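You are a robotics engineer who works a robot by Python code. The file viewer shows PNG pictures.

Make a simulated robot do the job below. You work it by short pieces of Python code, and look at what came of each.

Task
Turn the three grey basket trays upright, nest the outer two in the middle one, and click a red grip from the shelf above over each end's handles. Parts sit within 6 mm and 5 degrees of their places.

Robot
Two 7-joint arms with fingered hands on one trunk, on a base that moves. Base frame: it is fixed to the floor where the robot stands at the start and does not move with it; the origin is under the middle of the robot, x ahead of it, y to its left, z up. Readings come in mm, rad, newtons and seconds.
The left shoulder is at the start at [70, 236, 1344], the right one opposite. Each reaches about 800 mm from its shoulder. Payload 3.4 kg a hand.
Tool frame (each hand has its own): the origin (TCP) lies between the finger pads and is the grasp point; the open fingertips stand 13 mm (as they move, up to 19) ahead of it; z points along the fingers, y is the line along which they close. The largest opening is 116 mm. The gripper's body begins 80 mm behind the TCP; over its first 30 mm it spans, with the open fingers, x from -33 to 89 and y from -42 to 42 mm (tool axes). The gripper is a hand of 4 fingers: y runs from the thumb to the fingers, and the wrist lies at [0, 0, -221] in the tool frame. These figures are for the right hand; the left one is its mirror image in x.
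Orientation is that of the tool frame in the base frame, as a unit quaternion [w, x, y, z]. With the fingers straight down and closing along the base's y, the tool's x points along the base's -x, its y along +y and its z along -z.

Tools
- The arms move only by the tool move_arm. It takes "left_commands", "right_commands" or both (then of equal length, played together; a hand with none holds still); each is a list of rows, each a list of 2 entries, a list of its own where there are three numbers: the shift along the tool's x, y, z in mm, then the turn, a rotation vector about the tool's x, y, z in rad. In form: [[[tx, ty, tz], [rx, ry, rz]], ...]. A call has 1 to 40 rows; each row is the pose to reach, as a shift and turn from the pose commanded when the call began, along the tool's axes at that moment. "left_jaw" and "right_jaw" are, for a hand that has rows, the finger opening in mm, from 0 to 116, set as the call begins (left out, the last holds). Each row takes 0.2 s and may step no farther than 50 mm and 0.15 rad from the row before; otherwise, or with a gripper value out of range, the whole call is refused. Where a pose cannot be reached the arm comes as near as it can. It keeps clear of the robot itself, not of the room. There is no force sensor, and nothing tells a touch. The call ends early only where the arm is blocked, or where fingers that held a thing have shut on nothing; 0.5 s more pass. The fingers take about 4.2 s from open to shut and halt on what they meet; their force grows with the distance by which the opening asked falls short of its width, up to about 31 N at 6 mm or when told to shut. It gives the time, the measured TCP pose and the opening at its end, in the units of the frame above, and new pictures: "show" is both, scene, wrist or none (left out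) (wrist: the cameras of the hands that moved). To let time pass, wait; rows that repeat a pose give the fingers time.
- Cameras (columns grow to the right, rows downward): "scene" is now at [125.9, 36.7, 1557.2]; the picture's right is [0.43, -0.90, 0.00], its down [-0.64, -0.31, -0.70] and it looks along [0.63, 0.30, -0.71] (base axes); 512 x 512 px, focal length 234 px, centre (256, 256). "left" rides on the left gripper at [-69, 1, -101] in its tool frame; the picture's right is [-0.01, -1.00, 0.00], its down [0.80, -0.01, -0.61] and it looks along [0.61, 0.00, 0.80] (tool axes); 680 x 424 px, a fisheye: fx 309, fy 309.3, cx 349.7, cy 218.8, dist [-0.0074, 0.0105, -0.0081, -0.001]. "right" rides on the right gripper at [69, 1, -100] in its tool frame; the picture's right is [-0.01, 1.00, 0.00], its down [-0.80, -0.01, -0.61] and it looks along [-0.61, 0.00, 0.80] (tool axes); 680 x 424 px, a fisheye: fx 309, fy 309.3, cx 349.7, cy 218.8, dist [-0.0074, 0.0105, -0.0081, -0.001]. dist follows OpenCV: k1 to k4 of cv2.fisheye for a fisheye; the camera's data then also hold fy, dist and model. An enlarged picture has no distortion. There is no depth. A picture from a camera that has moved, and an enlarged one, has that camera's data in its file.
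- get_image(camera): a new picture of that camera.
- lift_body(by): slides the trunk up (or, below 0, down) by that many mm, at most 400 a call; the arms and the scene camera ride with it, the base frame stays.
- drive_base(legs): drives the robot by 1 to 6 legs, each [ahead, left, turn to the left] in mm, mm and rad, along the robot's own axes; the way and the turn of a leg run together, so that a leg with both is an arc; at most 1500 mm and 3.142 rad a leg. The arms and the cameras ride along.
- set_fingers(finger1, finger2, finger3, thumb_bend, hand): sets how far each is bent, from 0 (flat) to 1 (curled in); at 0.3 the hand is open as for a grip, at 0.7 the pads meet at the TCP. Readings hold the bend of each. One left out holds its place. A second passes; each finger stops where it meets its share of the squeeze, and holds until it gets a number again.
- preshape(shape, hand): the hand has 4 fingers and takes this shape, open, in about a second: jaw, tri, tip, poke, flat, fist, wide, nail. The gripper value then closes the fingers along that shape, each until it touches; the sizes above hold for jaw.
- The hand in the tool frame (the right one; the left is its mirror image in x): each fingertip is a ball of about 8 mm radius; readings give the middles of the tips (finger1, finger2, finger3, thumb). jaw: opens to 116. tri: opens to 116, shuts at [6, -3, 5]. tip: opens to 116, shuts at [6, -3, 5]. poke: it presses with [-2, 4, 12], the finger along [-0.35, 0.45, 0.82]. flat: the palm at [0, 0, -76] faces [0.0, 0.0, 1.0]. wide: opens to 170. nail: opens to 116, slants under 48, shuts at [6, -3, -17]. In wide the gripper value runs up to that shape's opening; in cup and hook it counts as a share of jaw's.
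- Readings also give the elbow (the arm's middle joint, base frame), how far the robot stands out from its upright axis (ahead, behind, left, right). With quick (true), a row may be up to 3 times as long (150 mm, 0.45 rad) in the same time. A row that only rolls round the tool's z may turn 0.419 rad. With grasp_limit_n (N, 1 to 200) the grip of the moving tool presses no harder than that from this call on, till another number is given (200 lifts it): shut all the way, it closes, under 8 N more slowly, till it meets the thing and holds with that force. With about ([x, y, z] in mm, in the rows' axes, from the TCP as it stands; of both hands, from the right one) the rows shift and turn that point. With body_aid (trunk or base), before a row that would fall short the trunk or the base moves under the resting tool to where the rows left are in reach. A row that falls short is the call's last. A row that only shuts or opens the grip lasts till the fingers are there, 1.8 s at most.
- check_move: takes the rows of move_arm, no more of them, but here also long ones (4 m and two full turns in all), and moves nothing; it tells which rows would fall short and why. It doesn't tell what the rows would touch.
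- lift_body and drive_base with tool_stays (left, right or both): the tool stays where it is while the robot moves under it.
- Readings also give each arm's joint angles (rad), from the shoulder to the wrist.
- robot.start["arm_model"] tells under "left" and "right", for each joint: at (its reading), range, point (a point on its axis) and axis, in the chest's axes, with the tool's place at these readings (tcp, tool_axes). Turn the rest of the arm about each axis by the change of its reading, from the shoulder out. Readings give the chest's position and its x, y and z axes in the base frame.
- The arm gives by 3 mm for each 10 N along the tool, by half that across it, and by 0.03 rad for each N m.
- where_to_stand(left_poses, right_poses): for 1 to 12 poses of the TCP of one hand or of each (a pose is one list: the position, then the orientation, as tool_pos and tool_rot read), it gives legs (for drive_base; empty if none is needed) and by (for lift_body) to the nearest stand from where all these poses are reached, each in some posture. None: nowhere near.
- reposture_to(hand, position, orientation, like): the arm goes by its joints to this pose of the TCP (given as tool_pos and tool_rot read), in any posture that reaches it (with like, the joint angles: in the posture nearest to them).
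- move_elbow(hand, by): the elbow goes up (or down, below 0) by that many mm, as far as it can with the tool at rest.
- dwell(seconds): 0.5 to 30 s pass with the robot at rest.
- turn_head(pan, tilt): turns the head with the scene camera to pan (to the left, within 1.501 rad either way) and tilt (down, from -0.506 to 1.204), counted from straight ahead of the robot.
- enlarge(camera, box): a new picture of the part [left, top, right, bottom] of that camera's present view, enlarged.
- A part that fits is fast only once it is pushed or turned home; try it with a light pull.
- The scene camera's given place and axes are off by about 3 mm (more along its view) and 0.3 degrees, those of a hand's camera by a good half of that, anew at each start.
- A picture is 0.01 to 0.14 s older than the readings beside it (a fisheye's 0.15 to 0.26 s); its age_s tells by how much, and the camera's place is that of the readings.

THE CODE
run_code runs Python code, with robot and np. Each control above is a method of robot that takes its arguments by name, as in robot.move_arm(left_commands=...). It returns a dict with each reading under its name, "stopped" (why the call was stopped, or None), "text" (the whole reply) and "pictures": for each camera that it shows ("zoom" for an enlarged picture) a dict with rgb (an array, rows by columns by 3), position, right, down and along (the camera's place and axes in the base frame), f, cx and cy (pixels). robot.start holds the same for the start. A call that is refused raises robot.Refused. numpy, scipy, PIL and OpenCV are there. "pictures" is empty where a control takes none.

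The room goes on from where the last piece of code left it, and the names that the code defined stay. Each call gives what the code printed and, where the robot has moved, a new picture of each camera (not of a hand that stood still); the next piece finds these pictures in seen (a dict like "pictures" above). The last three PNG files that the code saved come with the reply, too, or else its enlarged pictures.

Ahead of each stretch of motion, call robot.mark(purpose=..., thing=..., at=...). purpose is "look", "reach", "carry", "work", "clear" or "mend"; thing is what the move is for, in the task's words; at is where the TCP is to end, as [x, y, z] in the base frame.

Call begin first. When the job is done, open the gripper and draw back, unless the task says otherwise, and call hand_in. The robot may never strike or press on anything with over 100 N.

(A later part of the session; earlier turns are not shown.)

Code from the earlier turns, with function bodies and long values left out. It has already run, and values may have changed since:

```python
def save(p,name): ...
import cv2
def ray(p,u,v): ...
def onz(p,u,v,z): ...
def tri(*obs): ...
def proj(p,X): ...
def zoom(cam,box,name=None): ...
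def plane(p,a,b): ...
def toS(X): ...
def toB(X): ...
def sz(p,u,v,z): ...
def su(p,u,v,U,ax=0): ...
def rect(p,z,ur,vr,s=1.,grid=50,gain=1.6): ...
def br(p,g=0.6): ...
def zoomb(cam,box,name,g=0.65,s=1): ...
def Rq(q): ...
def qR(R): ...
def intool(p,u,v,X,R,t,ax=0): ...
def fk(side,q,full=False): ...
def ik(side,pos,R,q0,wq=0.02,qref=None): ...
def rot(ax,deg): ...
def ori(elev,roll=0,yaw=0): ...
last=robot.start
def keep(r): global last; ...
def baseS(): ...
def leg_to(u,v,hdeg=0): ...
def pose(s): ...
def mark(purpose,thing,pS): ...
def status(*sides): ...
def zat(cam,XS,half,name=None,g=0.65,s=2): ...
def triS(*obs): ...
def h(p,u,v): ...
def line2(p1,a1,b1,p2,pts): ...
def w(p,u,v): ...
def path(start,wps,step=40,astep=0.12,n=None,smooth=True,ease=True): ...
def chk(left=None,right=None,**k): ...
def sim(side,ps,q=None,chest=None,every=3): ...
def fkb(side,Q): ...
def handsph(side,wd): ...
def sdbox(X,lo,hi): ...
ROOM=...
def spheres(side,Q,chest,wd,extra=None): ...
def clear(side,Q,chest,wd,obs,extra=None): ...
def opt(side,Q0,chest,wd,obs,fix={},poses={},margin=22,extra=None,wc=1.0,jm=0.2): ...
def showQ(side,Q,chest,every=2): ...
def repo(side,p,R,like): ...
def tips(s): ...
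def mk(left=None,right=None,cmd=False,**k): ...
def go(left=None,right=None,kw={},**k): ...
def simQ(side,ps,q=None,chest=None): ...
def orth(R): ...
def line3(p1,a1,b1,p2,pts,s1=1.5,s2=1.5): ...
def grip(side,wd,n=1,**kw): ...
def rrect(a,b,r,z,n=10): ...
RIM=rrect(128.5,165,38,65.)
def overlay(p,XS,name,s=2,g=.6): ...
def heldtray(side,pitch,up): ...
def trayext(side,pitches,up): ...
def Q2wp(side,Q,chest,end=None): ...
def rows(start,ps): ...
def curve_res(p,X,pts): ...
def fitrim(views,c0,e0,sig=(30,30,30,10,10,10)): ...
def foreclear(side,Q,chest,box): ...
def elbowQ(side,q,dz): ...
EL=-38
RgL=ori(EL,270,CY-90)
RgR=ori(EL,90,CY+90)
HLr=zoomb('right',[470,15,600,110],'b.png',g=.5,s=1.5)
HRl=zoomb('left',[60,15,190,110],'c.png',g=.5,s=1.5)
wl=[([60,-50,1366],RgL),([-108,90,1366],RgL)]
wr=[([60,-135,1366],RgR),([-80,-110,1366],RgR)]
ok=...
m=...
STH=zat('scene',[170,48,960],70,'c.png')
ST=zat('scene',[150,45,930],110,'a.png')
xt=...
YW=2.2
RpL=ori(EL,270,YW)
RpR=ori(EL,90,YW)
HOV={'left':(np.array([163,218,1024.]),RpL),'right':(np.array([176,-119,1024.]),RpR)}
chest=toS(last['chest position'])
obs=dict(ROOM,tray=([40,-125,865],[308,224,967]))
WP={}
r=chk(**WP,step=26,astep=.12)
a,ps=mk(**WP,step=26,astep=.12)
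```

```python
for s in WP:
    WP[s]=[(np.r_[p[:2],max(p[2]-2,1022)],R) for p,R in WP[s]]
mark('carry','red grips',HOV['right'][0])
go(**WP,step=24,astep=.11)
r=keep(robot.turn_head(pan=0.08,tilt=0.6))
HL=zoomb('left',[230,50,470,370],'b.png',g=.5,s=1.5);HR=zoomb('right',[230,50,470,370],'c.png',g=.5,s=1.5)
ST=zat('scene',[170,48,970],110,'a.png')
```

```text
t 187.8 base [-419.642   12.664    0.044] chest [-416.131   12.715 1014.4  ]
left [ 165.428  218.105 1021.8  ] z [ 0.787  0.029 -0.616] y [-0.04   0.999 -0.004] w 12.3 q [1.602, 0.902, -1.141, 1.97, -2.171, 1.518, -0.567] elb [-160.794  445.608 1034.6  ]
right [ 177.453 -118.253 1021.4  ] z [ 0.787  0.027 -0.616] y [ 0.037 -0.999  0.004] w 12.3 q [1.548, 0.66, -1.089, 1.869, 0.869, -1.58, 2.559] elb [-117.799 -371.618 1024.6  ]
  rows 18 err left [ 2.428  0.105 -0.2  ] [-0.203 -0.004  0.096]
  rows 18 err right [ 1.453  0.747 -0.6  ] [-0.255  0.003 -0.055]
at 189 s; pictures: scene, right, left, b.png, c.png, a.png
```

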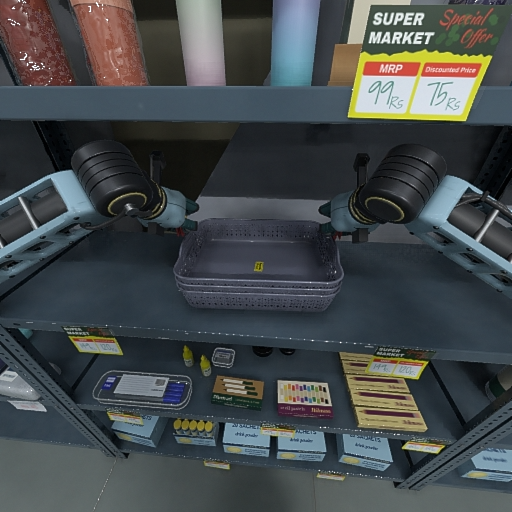

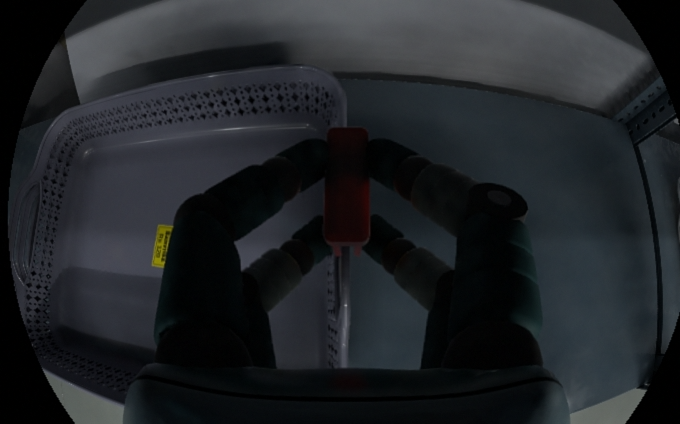

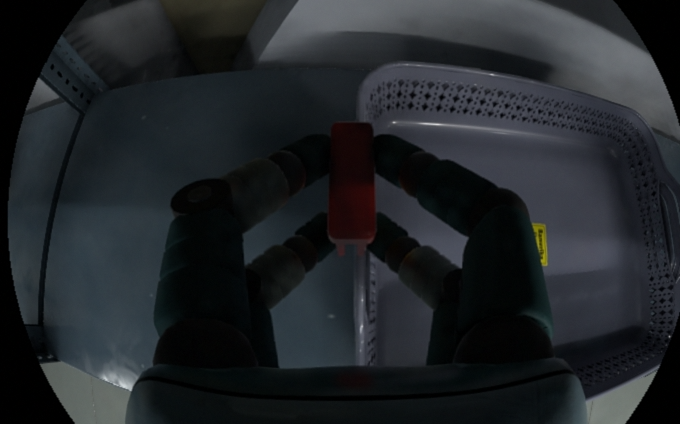

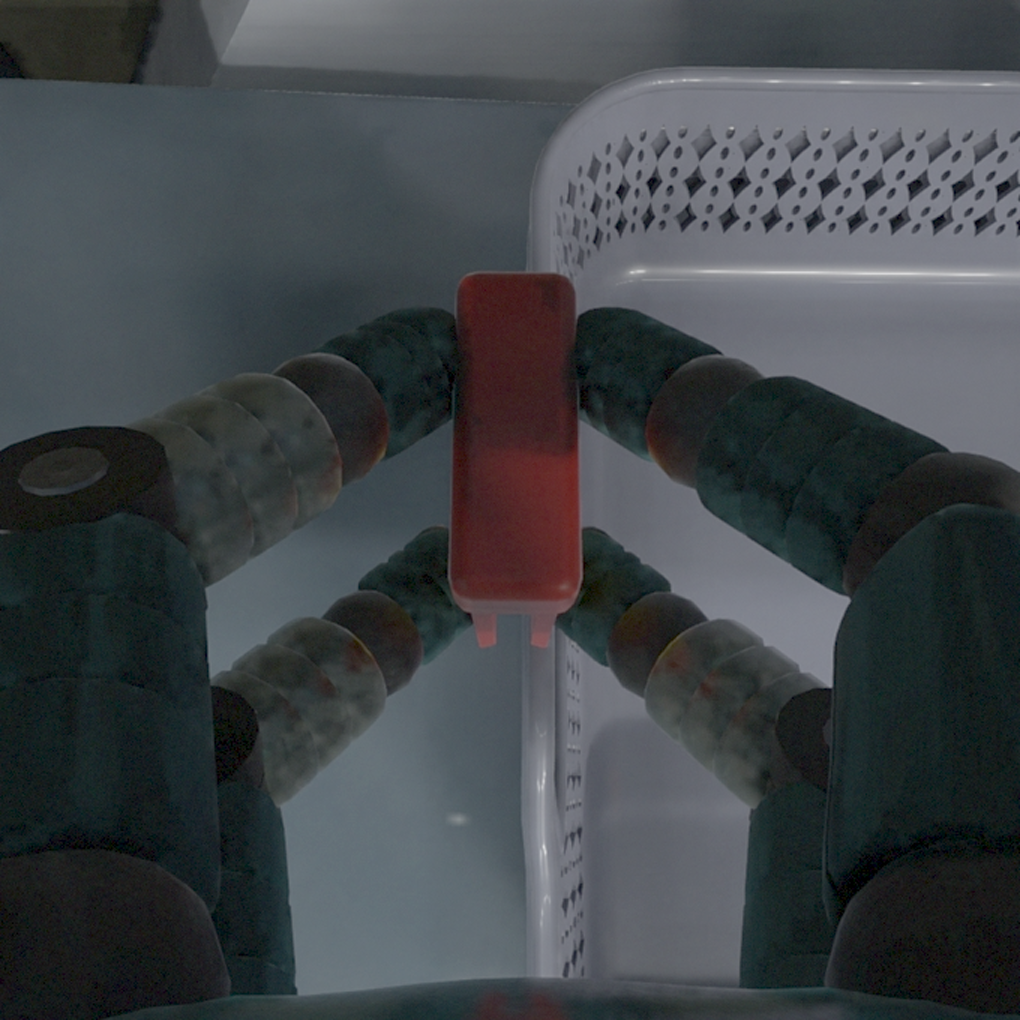

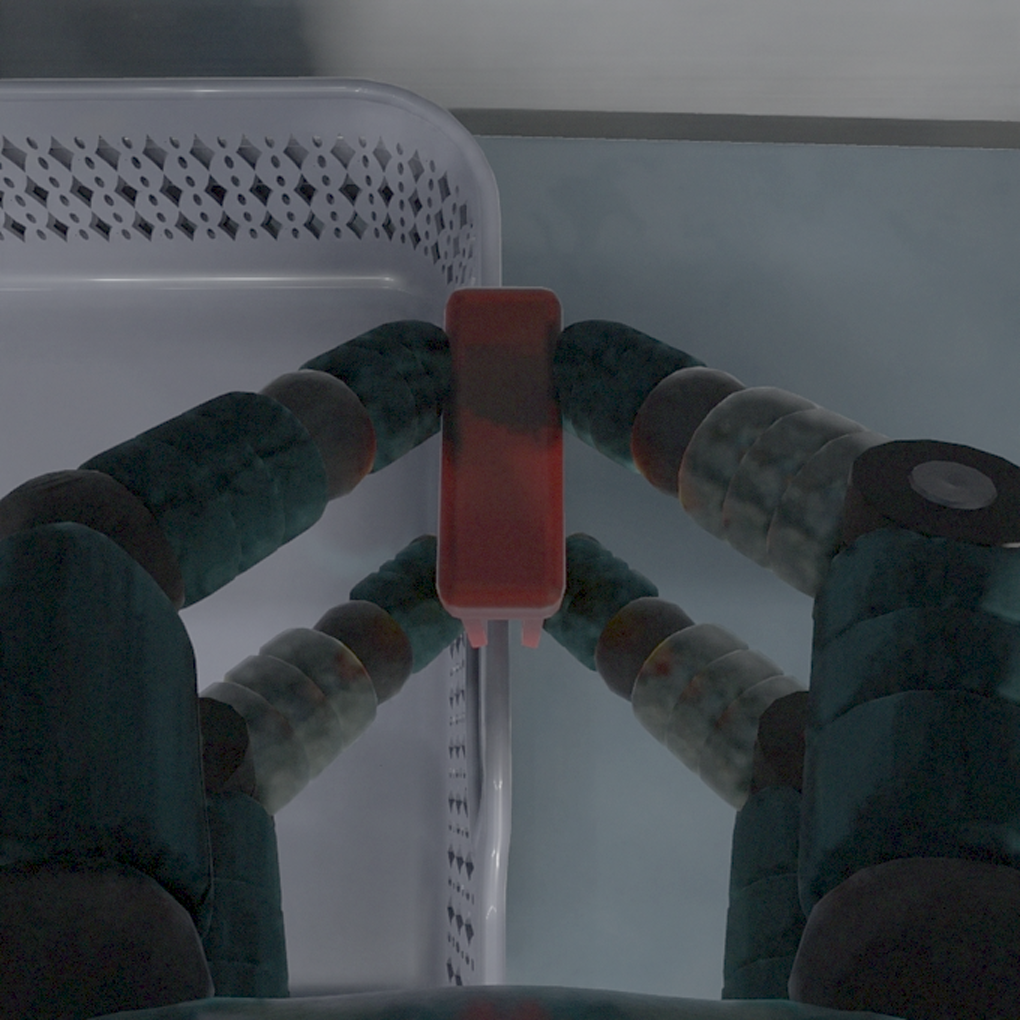

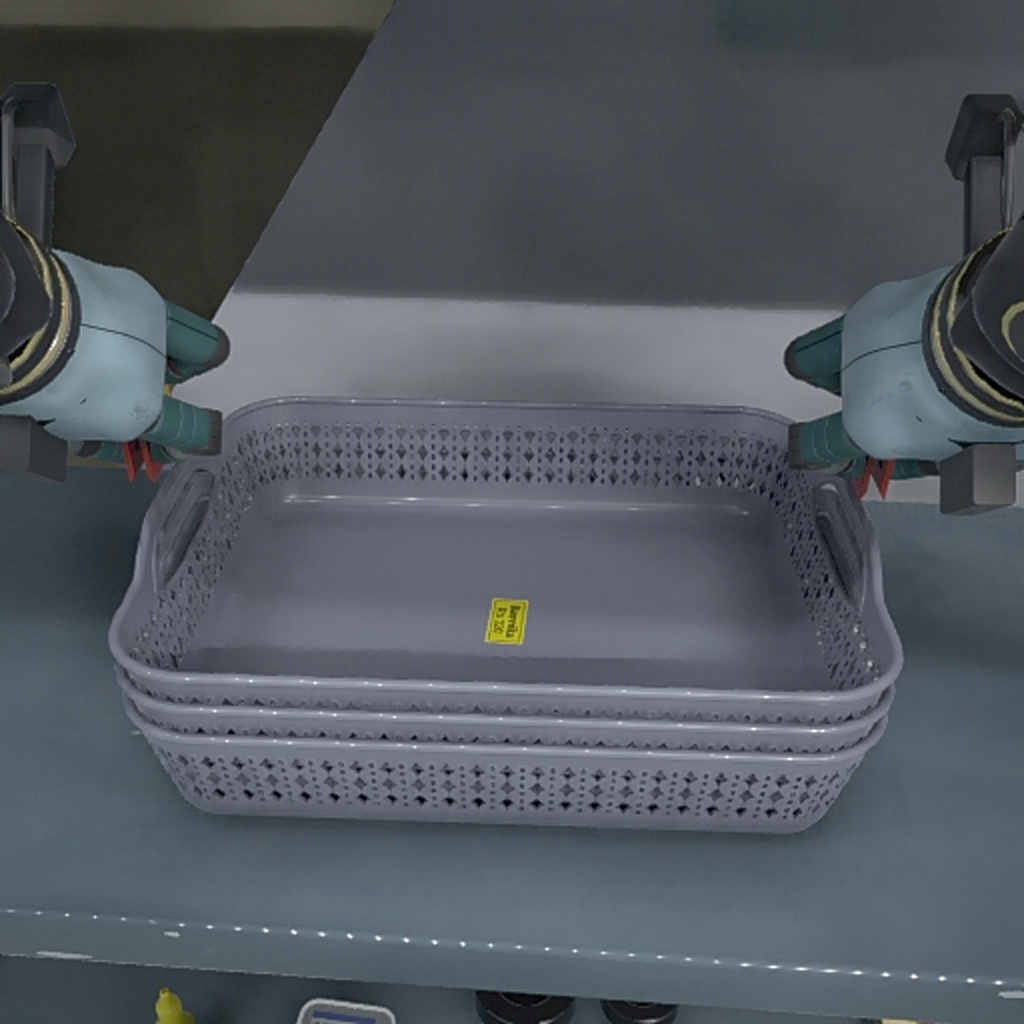

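```python
import inspect
status()
print(pose('left'), pose('right'))
```

```text
t 189.0 base [-419.642   12.664    0.044] chest [-416.225   12.748 1014.4  ]
left [ 165.592  218.577 1022.2  ] z [ 0.786  0.028 -0.617] y [-0.039  0.999 -0.005] w 12.3 q [1.602, 0.904, -1.141, 1.97, -2.171, 1.518, -0.569] elb [-160.794  445.608 1034.6  ]
right [ 177.359 -118.221 1021.5  ] z [ 0.787  0.028 -0.616] y [ 0.039 -0.999  0.005] w 12.3 q [1.548, 0.66, -1.089, 1.869, 0.869, -1.58, 2.559] elb [-117.799 -371.618 1024.6  ]
(array([ 165.592,  218.577, 1022.2  ]), array([[-0.617, -0.039,  0.786],
       [-0.028,  0.999,  0.028],
       [-0.787, -0.005, -0.617]])) (array([ 177.359, -118.221, 1021.5  ]), array([[ 0.615,  0.039,  0.787],
       [ 0.028, -0.999,  0.028],
       [ 0.788,  0.005, -0.616]]))
at 189 s; pictures: none, as the robot has not moved
```

```python
pl,Rl=pose('left');pr,Rr=pose('right')
A=zat('left',[166,216,975],60,'a.png')
B=zat('right',[179,-117,975],60,'b.png')
C=zat('scene',[173,49,985],100,'c.png')
for P in (A,B,C): print(P['rgb'].shape,toS(P['position']),P['f'])
```

```text
(680, 680, 3) [ 127.533  217.502 1137.4  ] 1700.6
(680, 680, 3) [ 139.79 -120.63 1138.2 ] 1700.6
(512, 512, 3) [-277.49    19.934 1244.3  ] 597.7
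at 189 s; pictures: a.png, b.png, c.png
```

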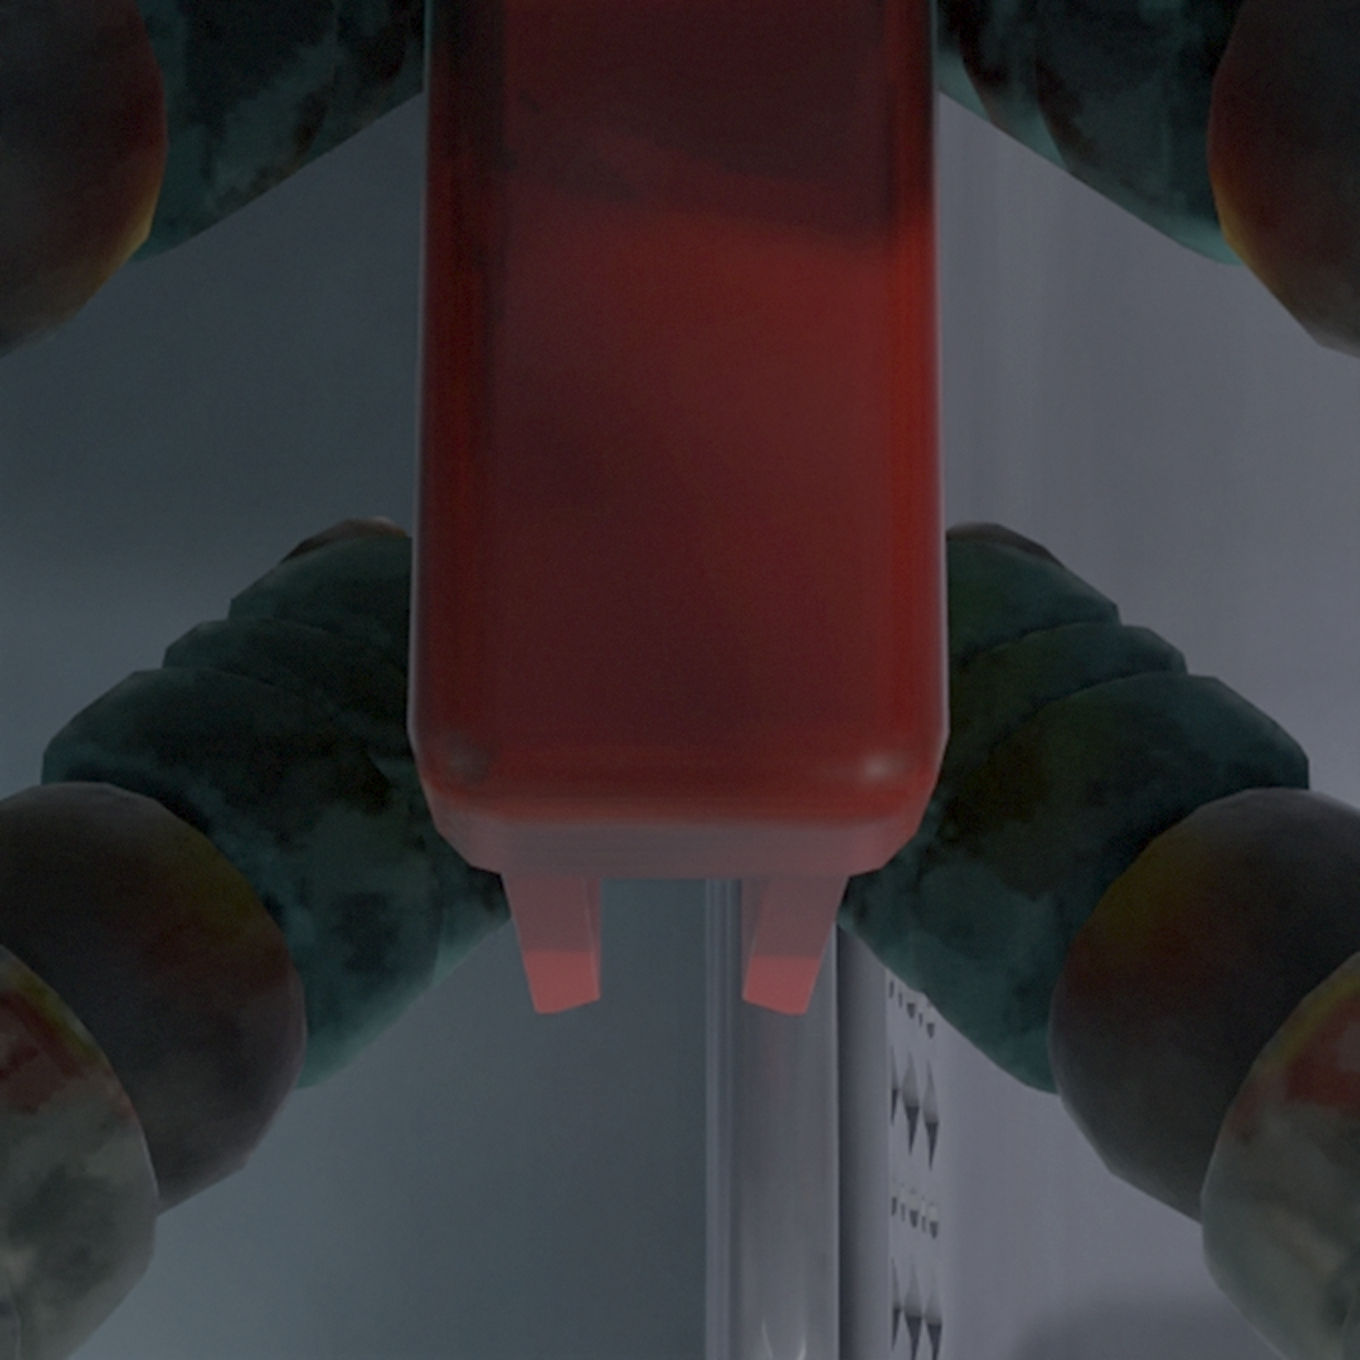

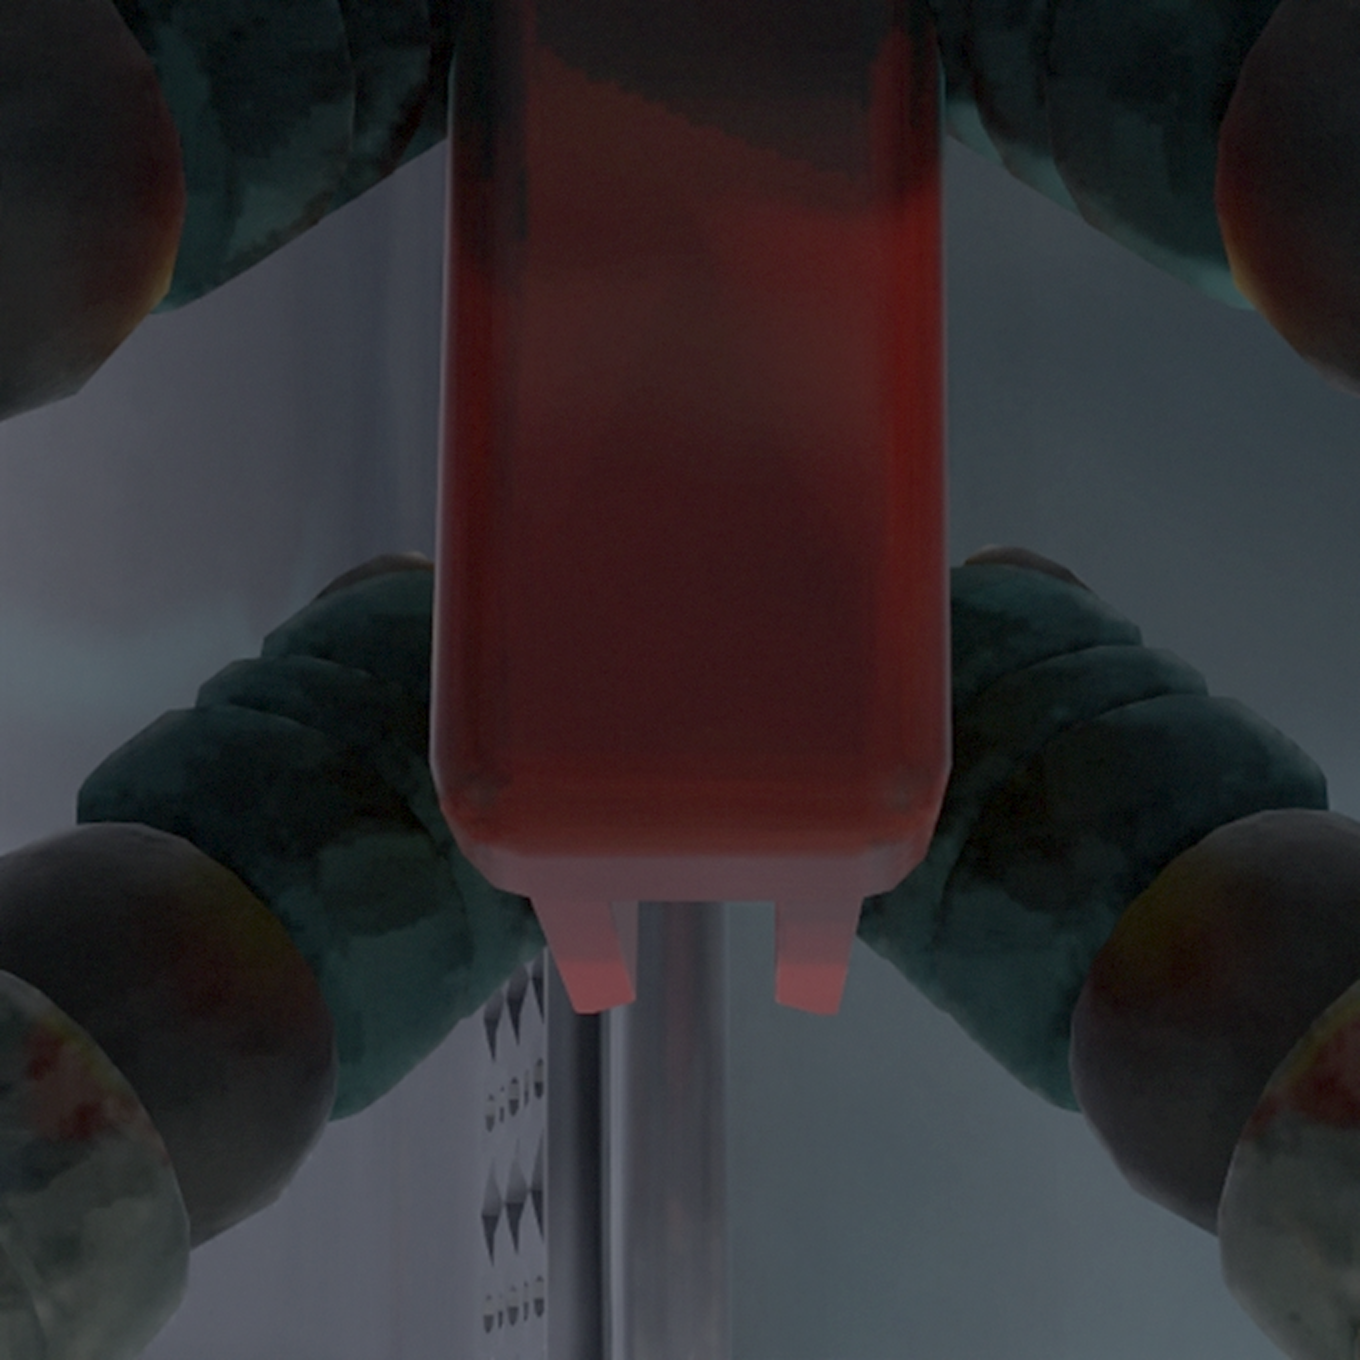

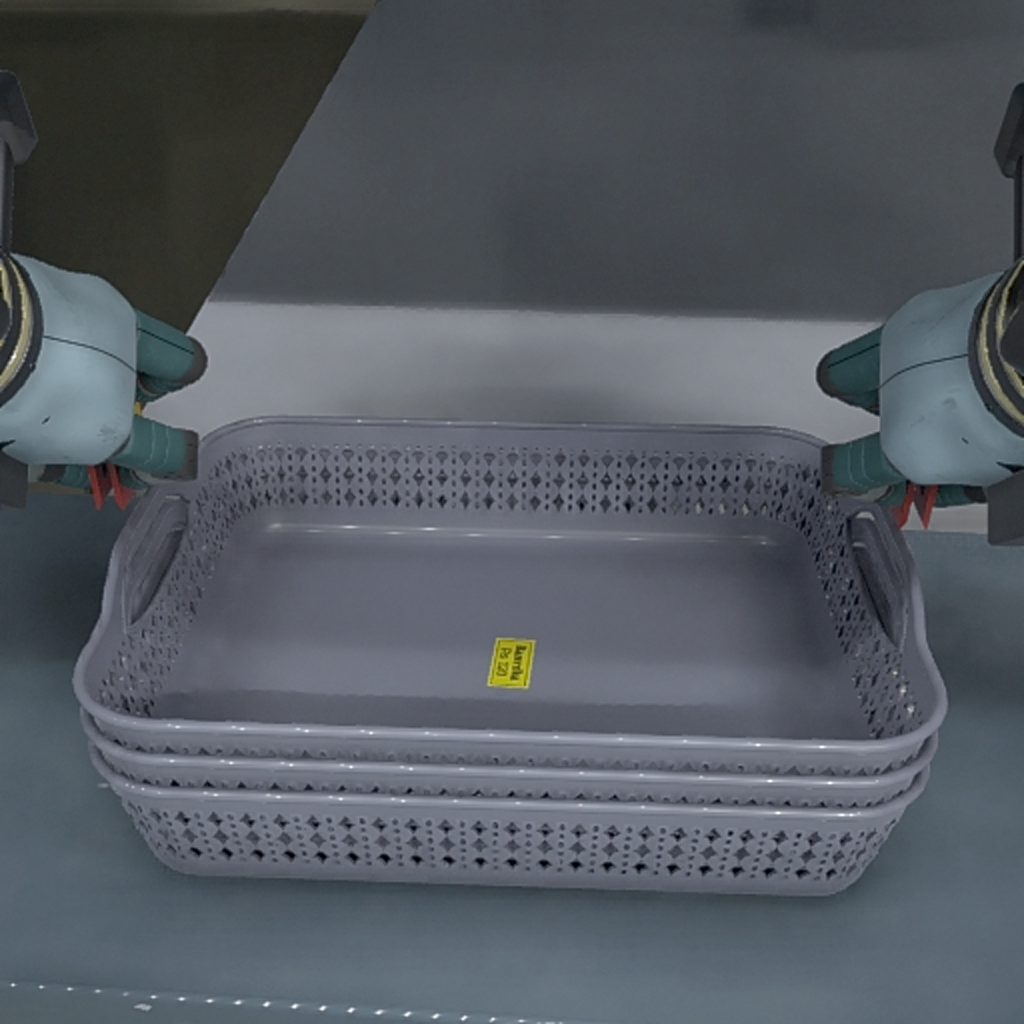

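```python
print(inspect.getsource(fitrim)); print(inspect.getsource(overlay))
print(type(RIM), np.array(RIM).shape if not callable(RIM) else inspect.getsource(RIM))
FL=robot.get_image(camera='left')['pictures']['left'];FR=robot.get_image(camera='right')['pictures']['right']
save(cv2.resize(br(FL,0.65),None,fx=2,fy=2,interpolation=cv2.INTER_CUBIC),'a.png')
save(cv2.resize(br(FR,0.65),None,fx=2,fy=2,interpolation=cv2.INTER_CUBIC),'b.png')
print('L legs',sz(*h(A,545,1012),991.9),sz(*h(A,795,1012),991.9),'bead',sz(*h(A,738,1100),979),sz(*h(A,838,1100),979))
print('R legs',sz(*h(B,585,1012),991.2),sz(*h(B,828,1012),991.2),'bead',sz(*h(B,625,1100),979),sz(*h(B,729,1100),979))
print(sz(*w(HL,558,830),947),sz(*w(HL,850,78),963),sz(*w(HR,477,835),947),sz(*w(HR,200,89),963))
```

```text
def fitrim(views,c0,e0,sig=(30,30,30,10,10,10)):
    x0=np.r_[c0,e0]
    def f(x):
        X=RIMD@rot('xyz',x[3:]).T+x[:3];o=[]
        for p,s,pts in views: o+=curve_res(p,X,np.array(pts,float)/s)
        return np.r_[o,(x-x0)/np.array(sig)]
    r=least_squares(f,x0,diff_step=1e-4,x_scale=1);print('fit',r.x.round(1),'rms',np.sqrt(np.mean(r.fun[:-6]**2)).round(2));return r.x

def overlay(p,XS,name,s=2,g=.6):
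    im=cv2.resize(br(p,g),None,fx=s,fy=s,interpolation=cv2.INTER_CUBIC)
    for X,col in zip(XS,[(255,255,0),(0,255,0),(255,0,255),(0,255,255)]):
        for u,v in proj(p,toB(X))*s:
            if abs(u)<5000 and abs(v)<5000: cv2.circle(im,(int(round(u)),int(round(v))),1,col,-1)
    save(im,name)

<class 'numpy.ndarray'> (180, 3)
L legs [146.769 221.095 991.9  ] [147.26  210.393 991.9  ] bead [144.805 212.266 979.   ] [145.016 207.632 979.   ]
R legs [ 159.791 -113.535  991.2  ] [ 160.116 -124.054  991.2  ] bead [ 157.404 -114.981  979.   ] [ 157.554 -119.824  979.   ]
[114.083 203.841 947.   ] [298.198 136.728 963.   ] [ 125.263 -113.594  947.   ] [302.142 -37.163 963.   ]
at 189 s; pictures: a.png, b.png
```

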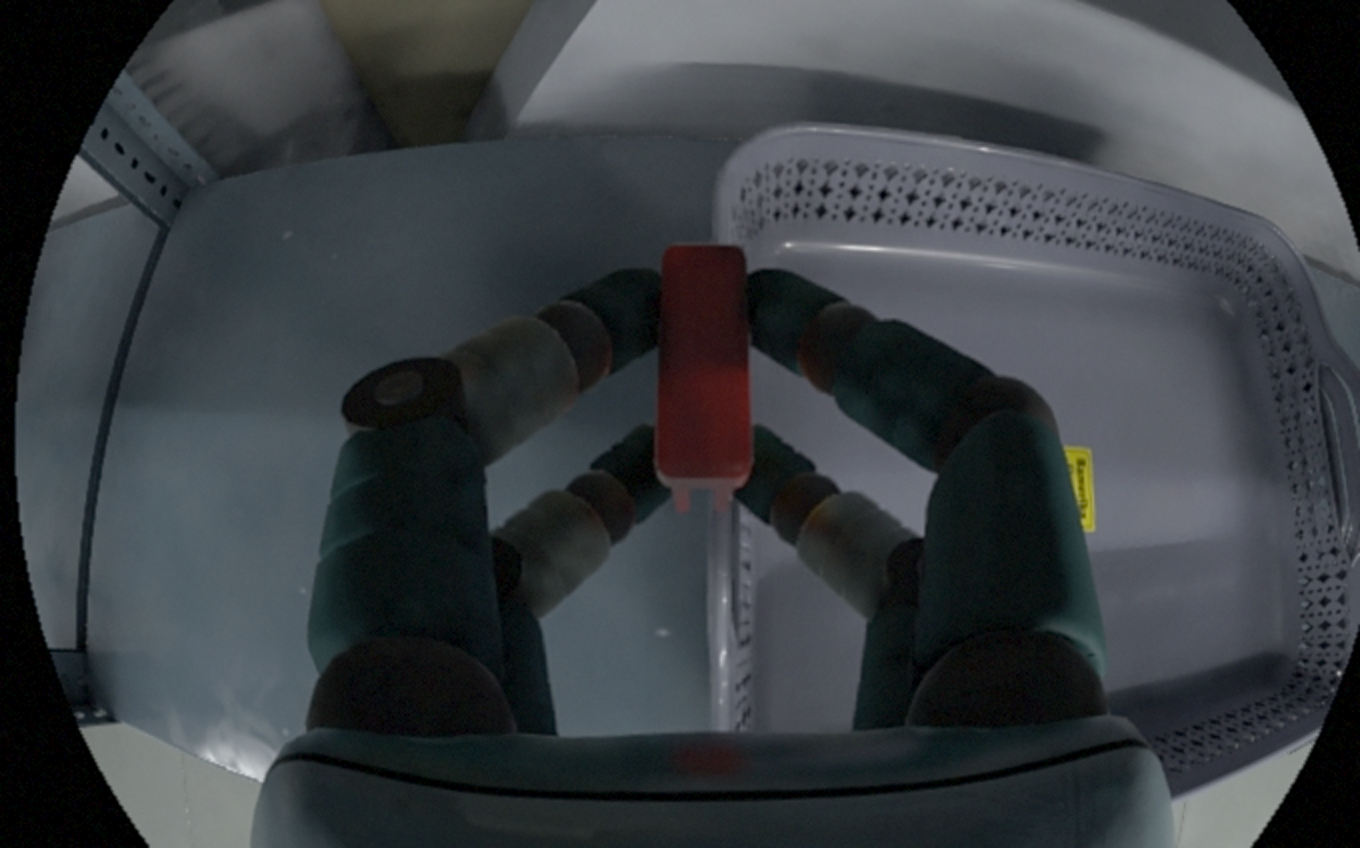

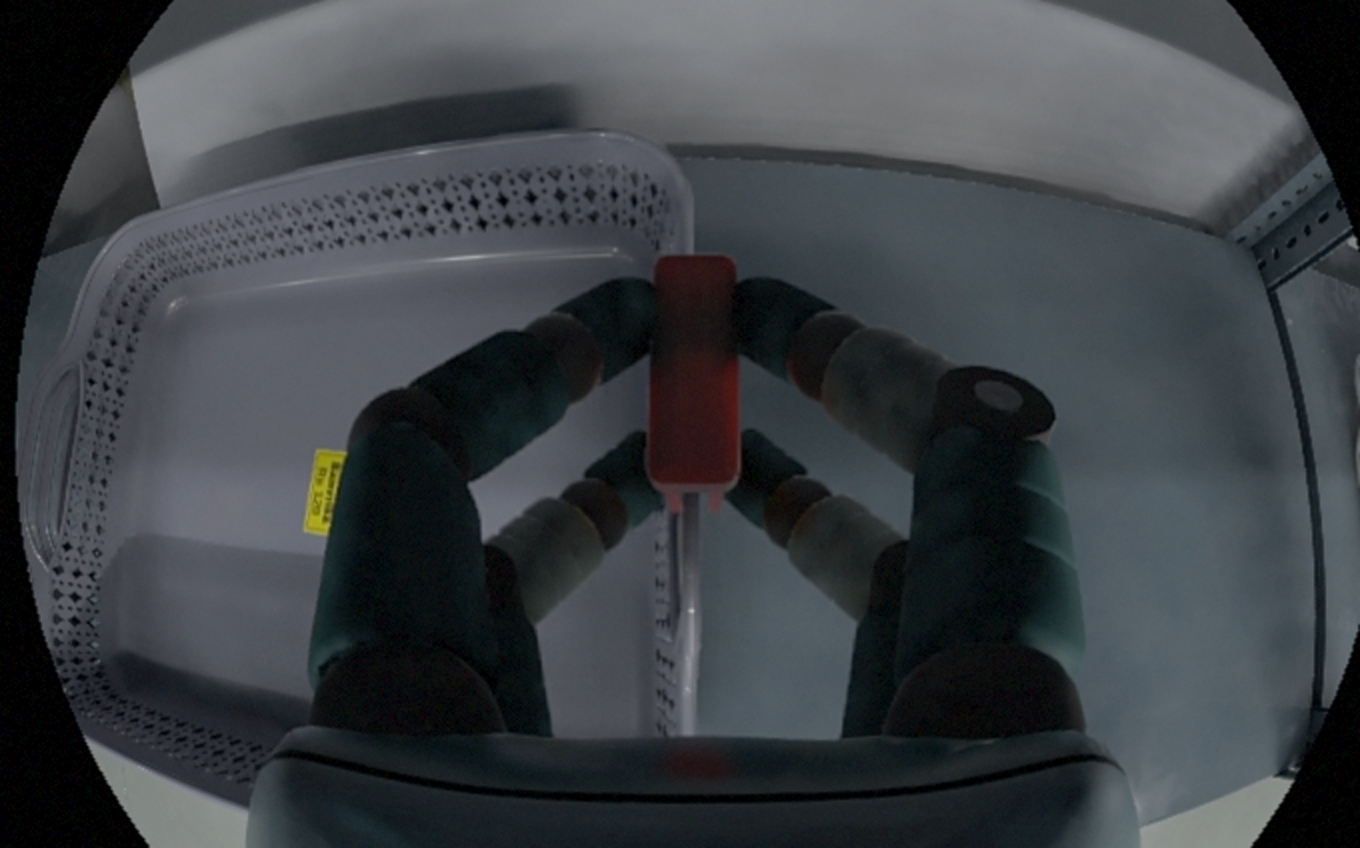

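```python
XL=zoomb('left',[560,165,680,300],'a.png',0.6,2)   # right handle from left cam
XR=zoomb('right',[0,165,120,300],'b.png',0.6,2)    # left handle from right cam
print(XL['rgb'].shape,XR['rgb'].shape)
```

```text
(680, 680, 3) (680, 680, 3)
at 189 s; pictures: a.png, b.png
```

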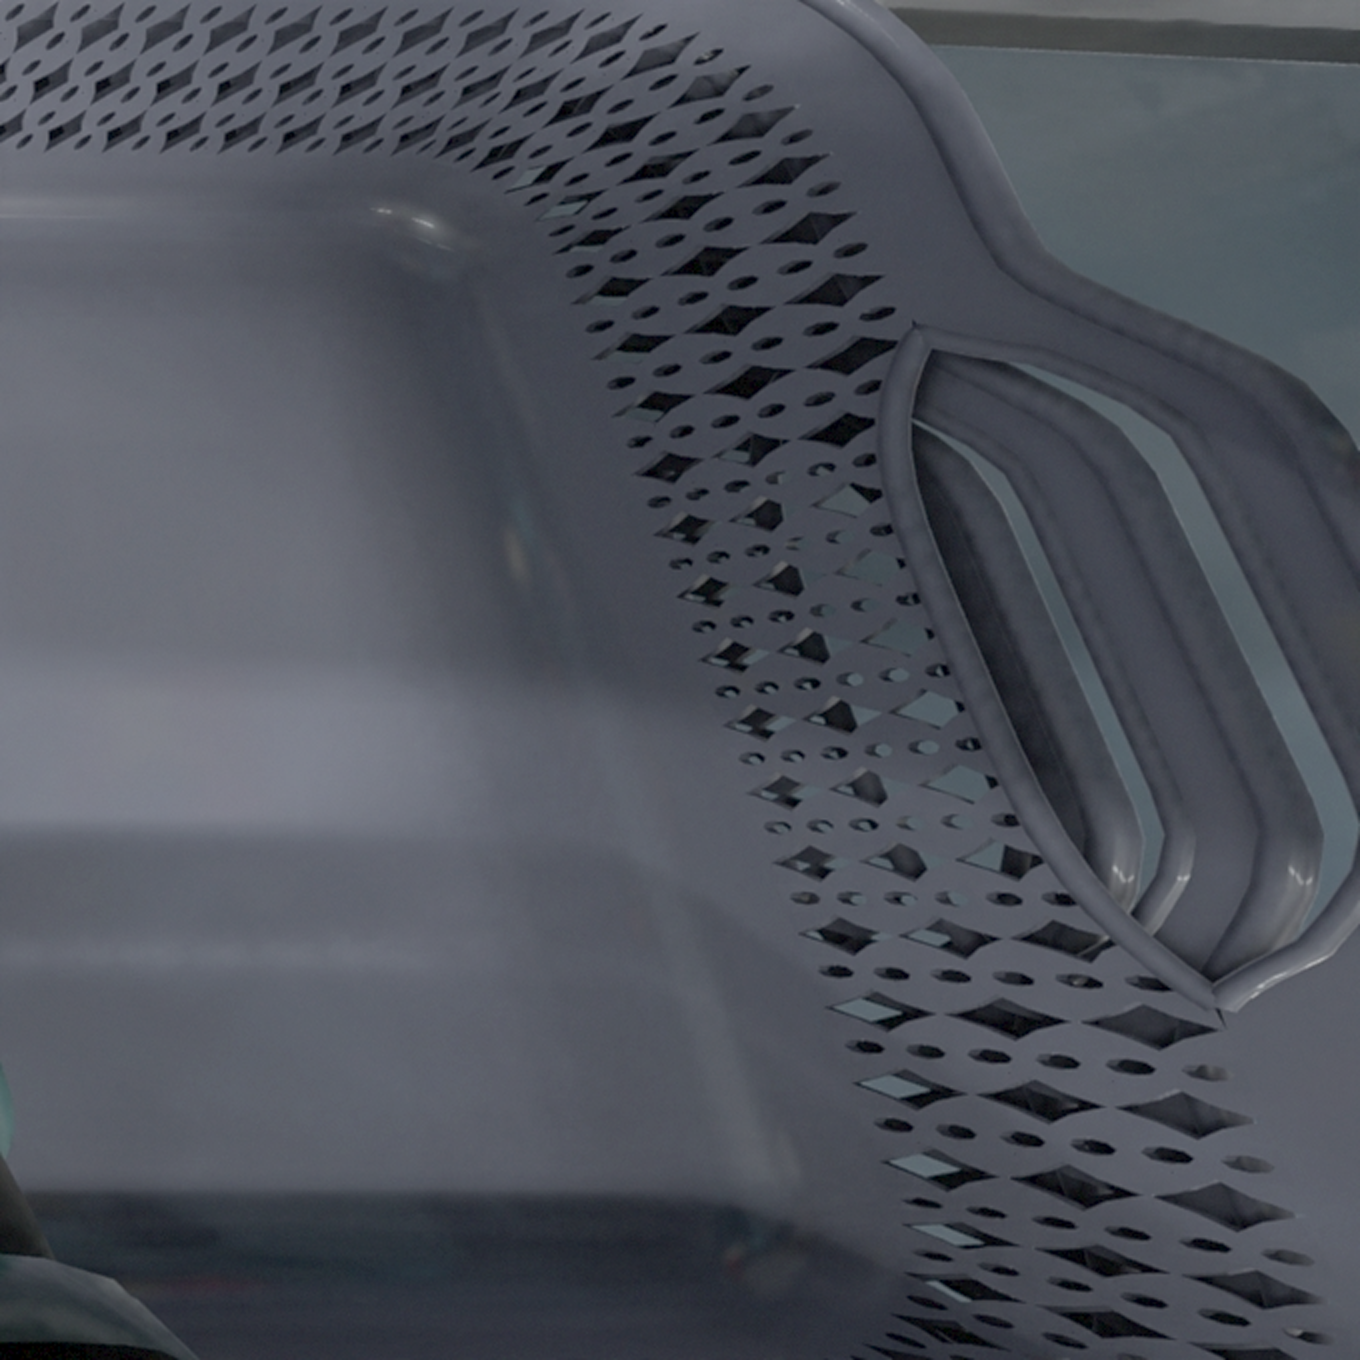

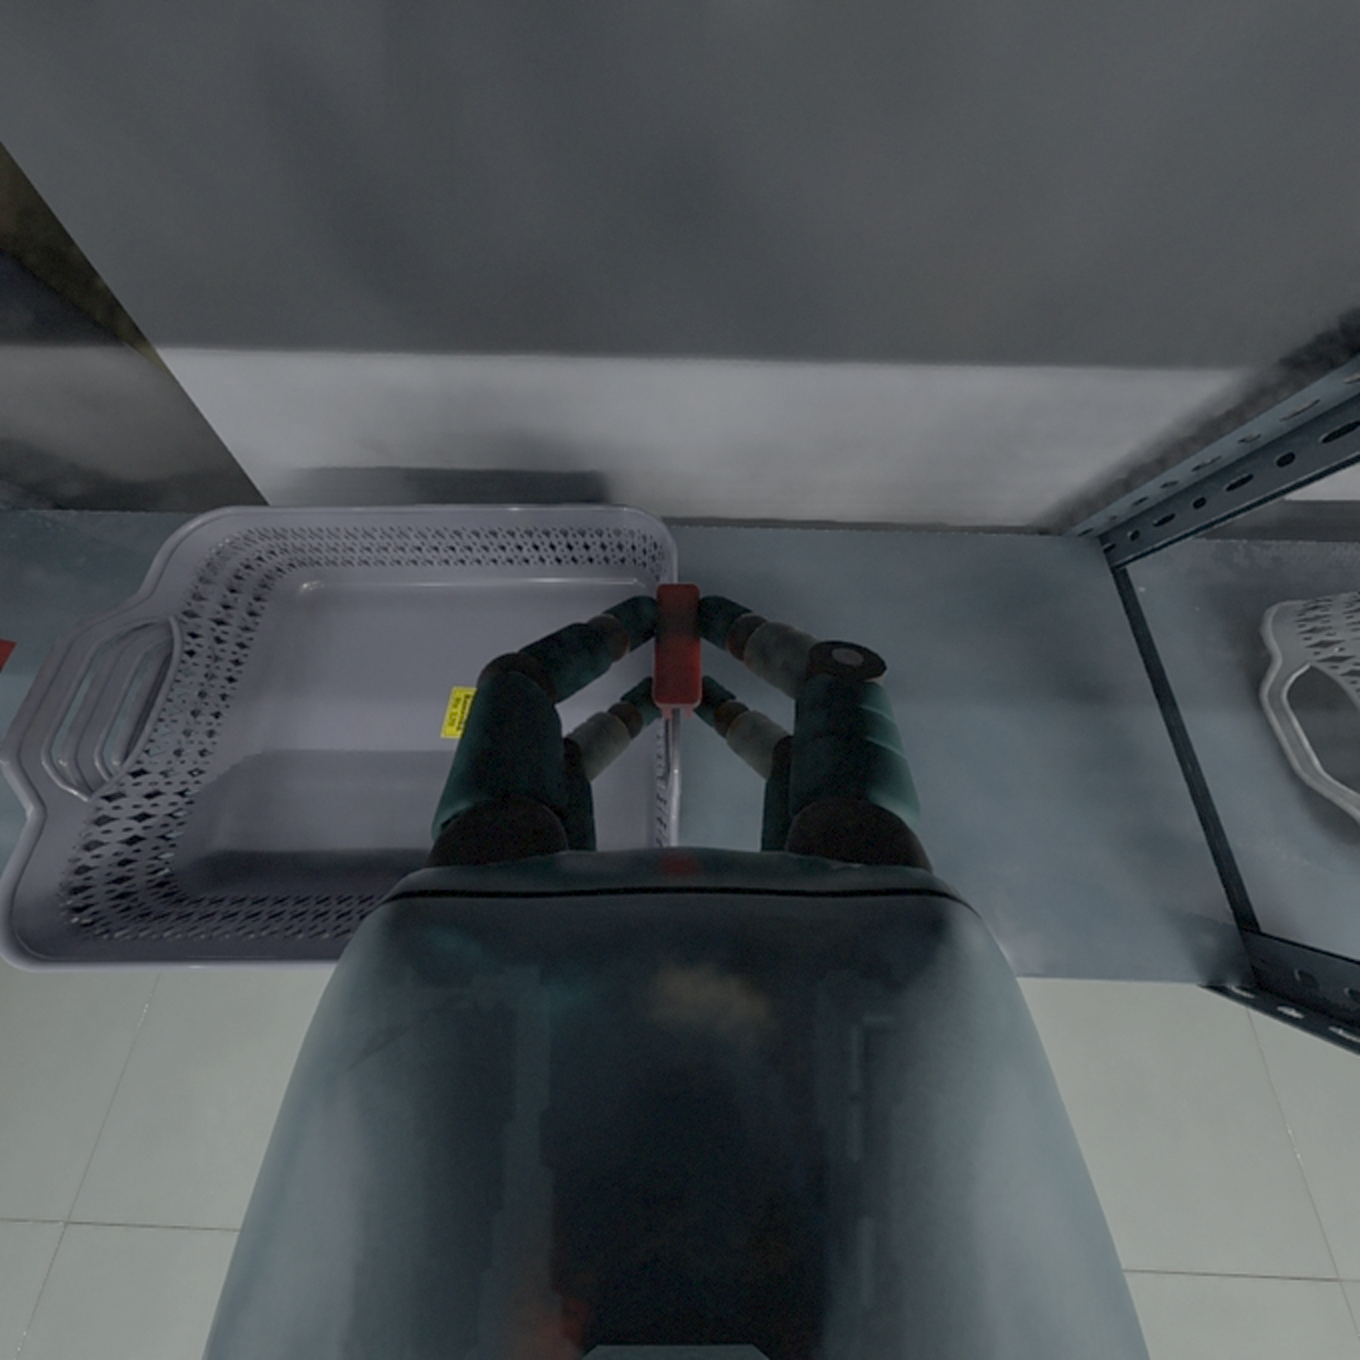

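```python
a=su(*h(XL,917,325),-112,1);b=su(*h(XL,1222,1020),-115,1);print('R handle tips from L cam',a,b,(a+b)/2,a-b)
a=su(*h(XL,932,351),-112,1);b=su(*h(XL,1213,987),-115,1);print('inner',a,b,(a+b)/2,a-b)
XR=zoomb('right',[12,195,62,255],'b.png',0.6,2)
XL2=zoomb('left',[640,200,680,250],'a.png',0.6,2)
```

```text
R handle tips from L cam [ 237.839 -112.     951.441] [ 122.164 -115.     952.654] [ 180.002 -113.5    952.048] [115.675   3.     -1.213]
inner [ 232.592 -112.     951.931] [ 126.928 -115.     953.01 ] [ 179.76 -113.5   952.47] [105.664   3.     -1.079]
at 189 s; pictures: b.png, a.png
```

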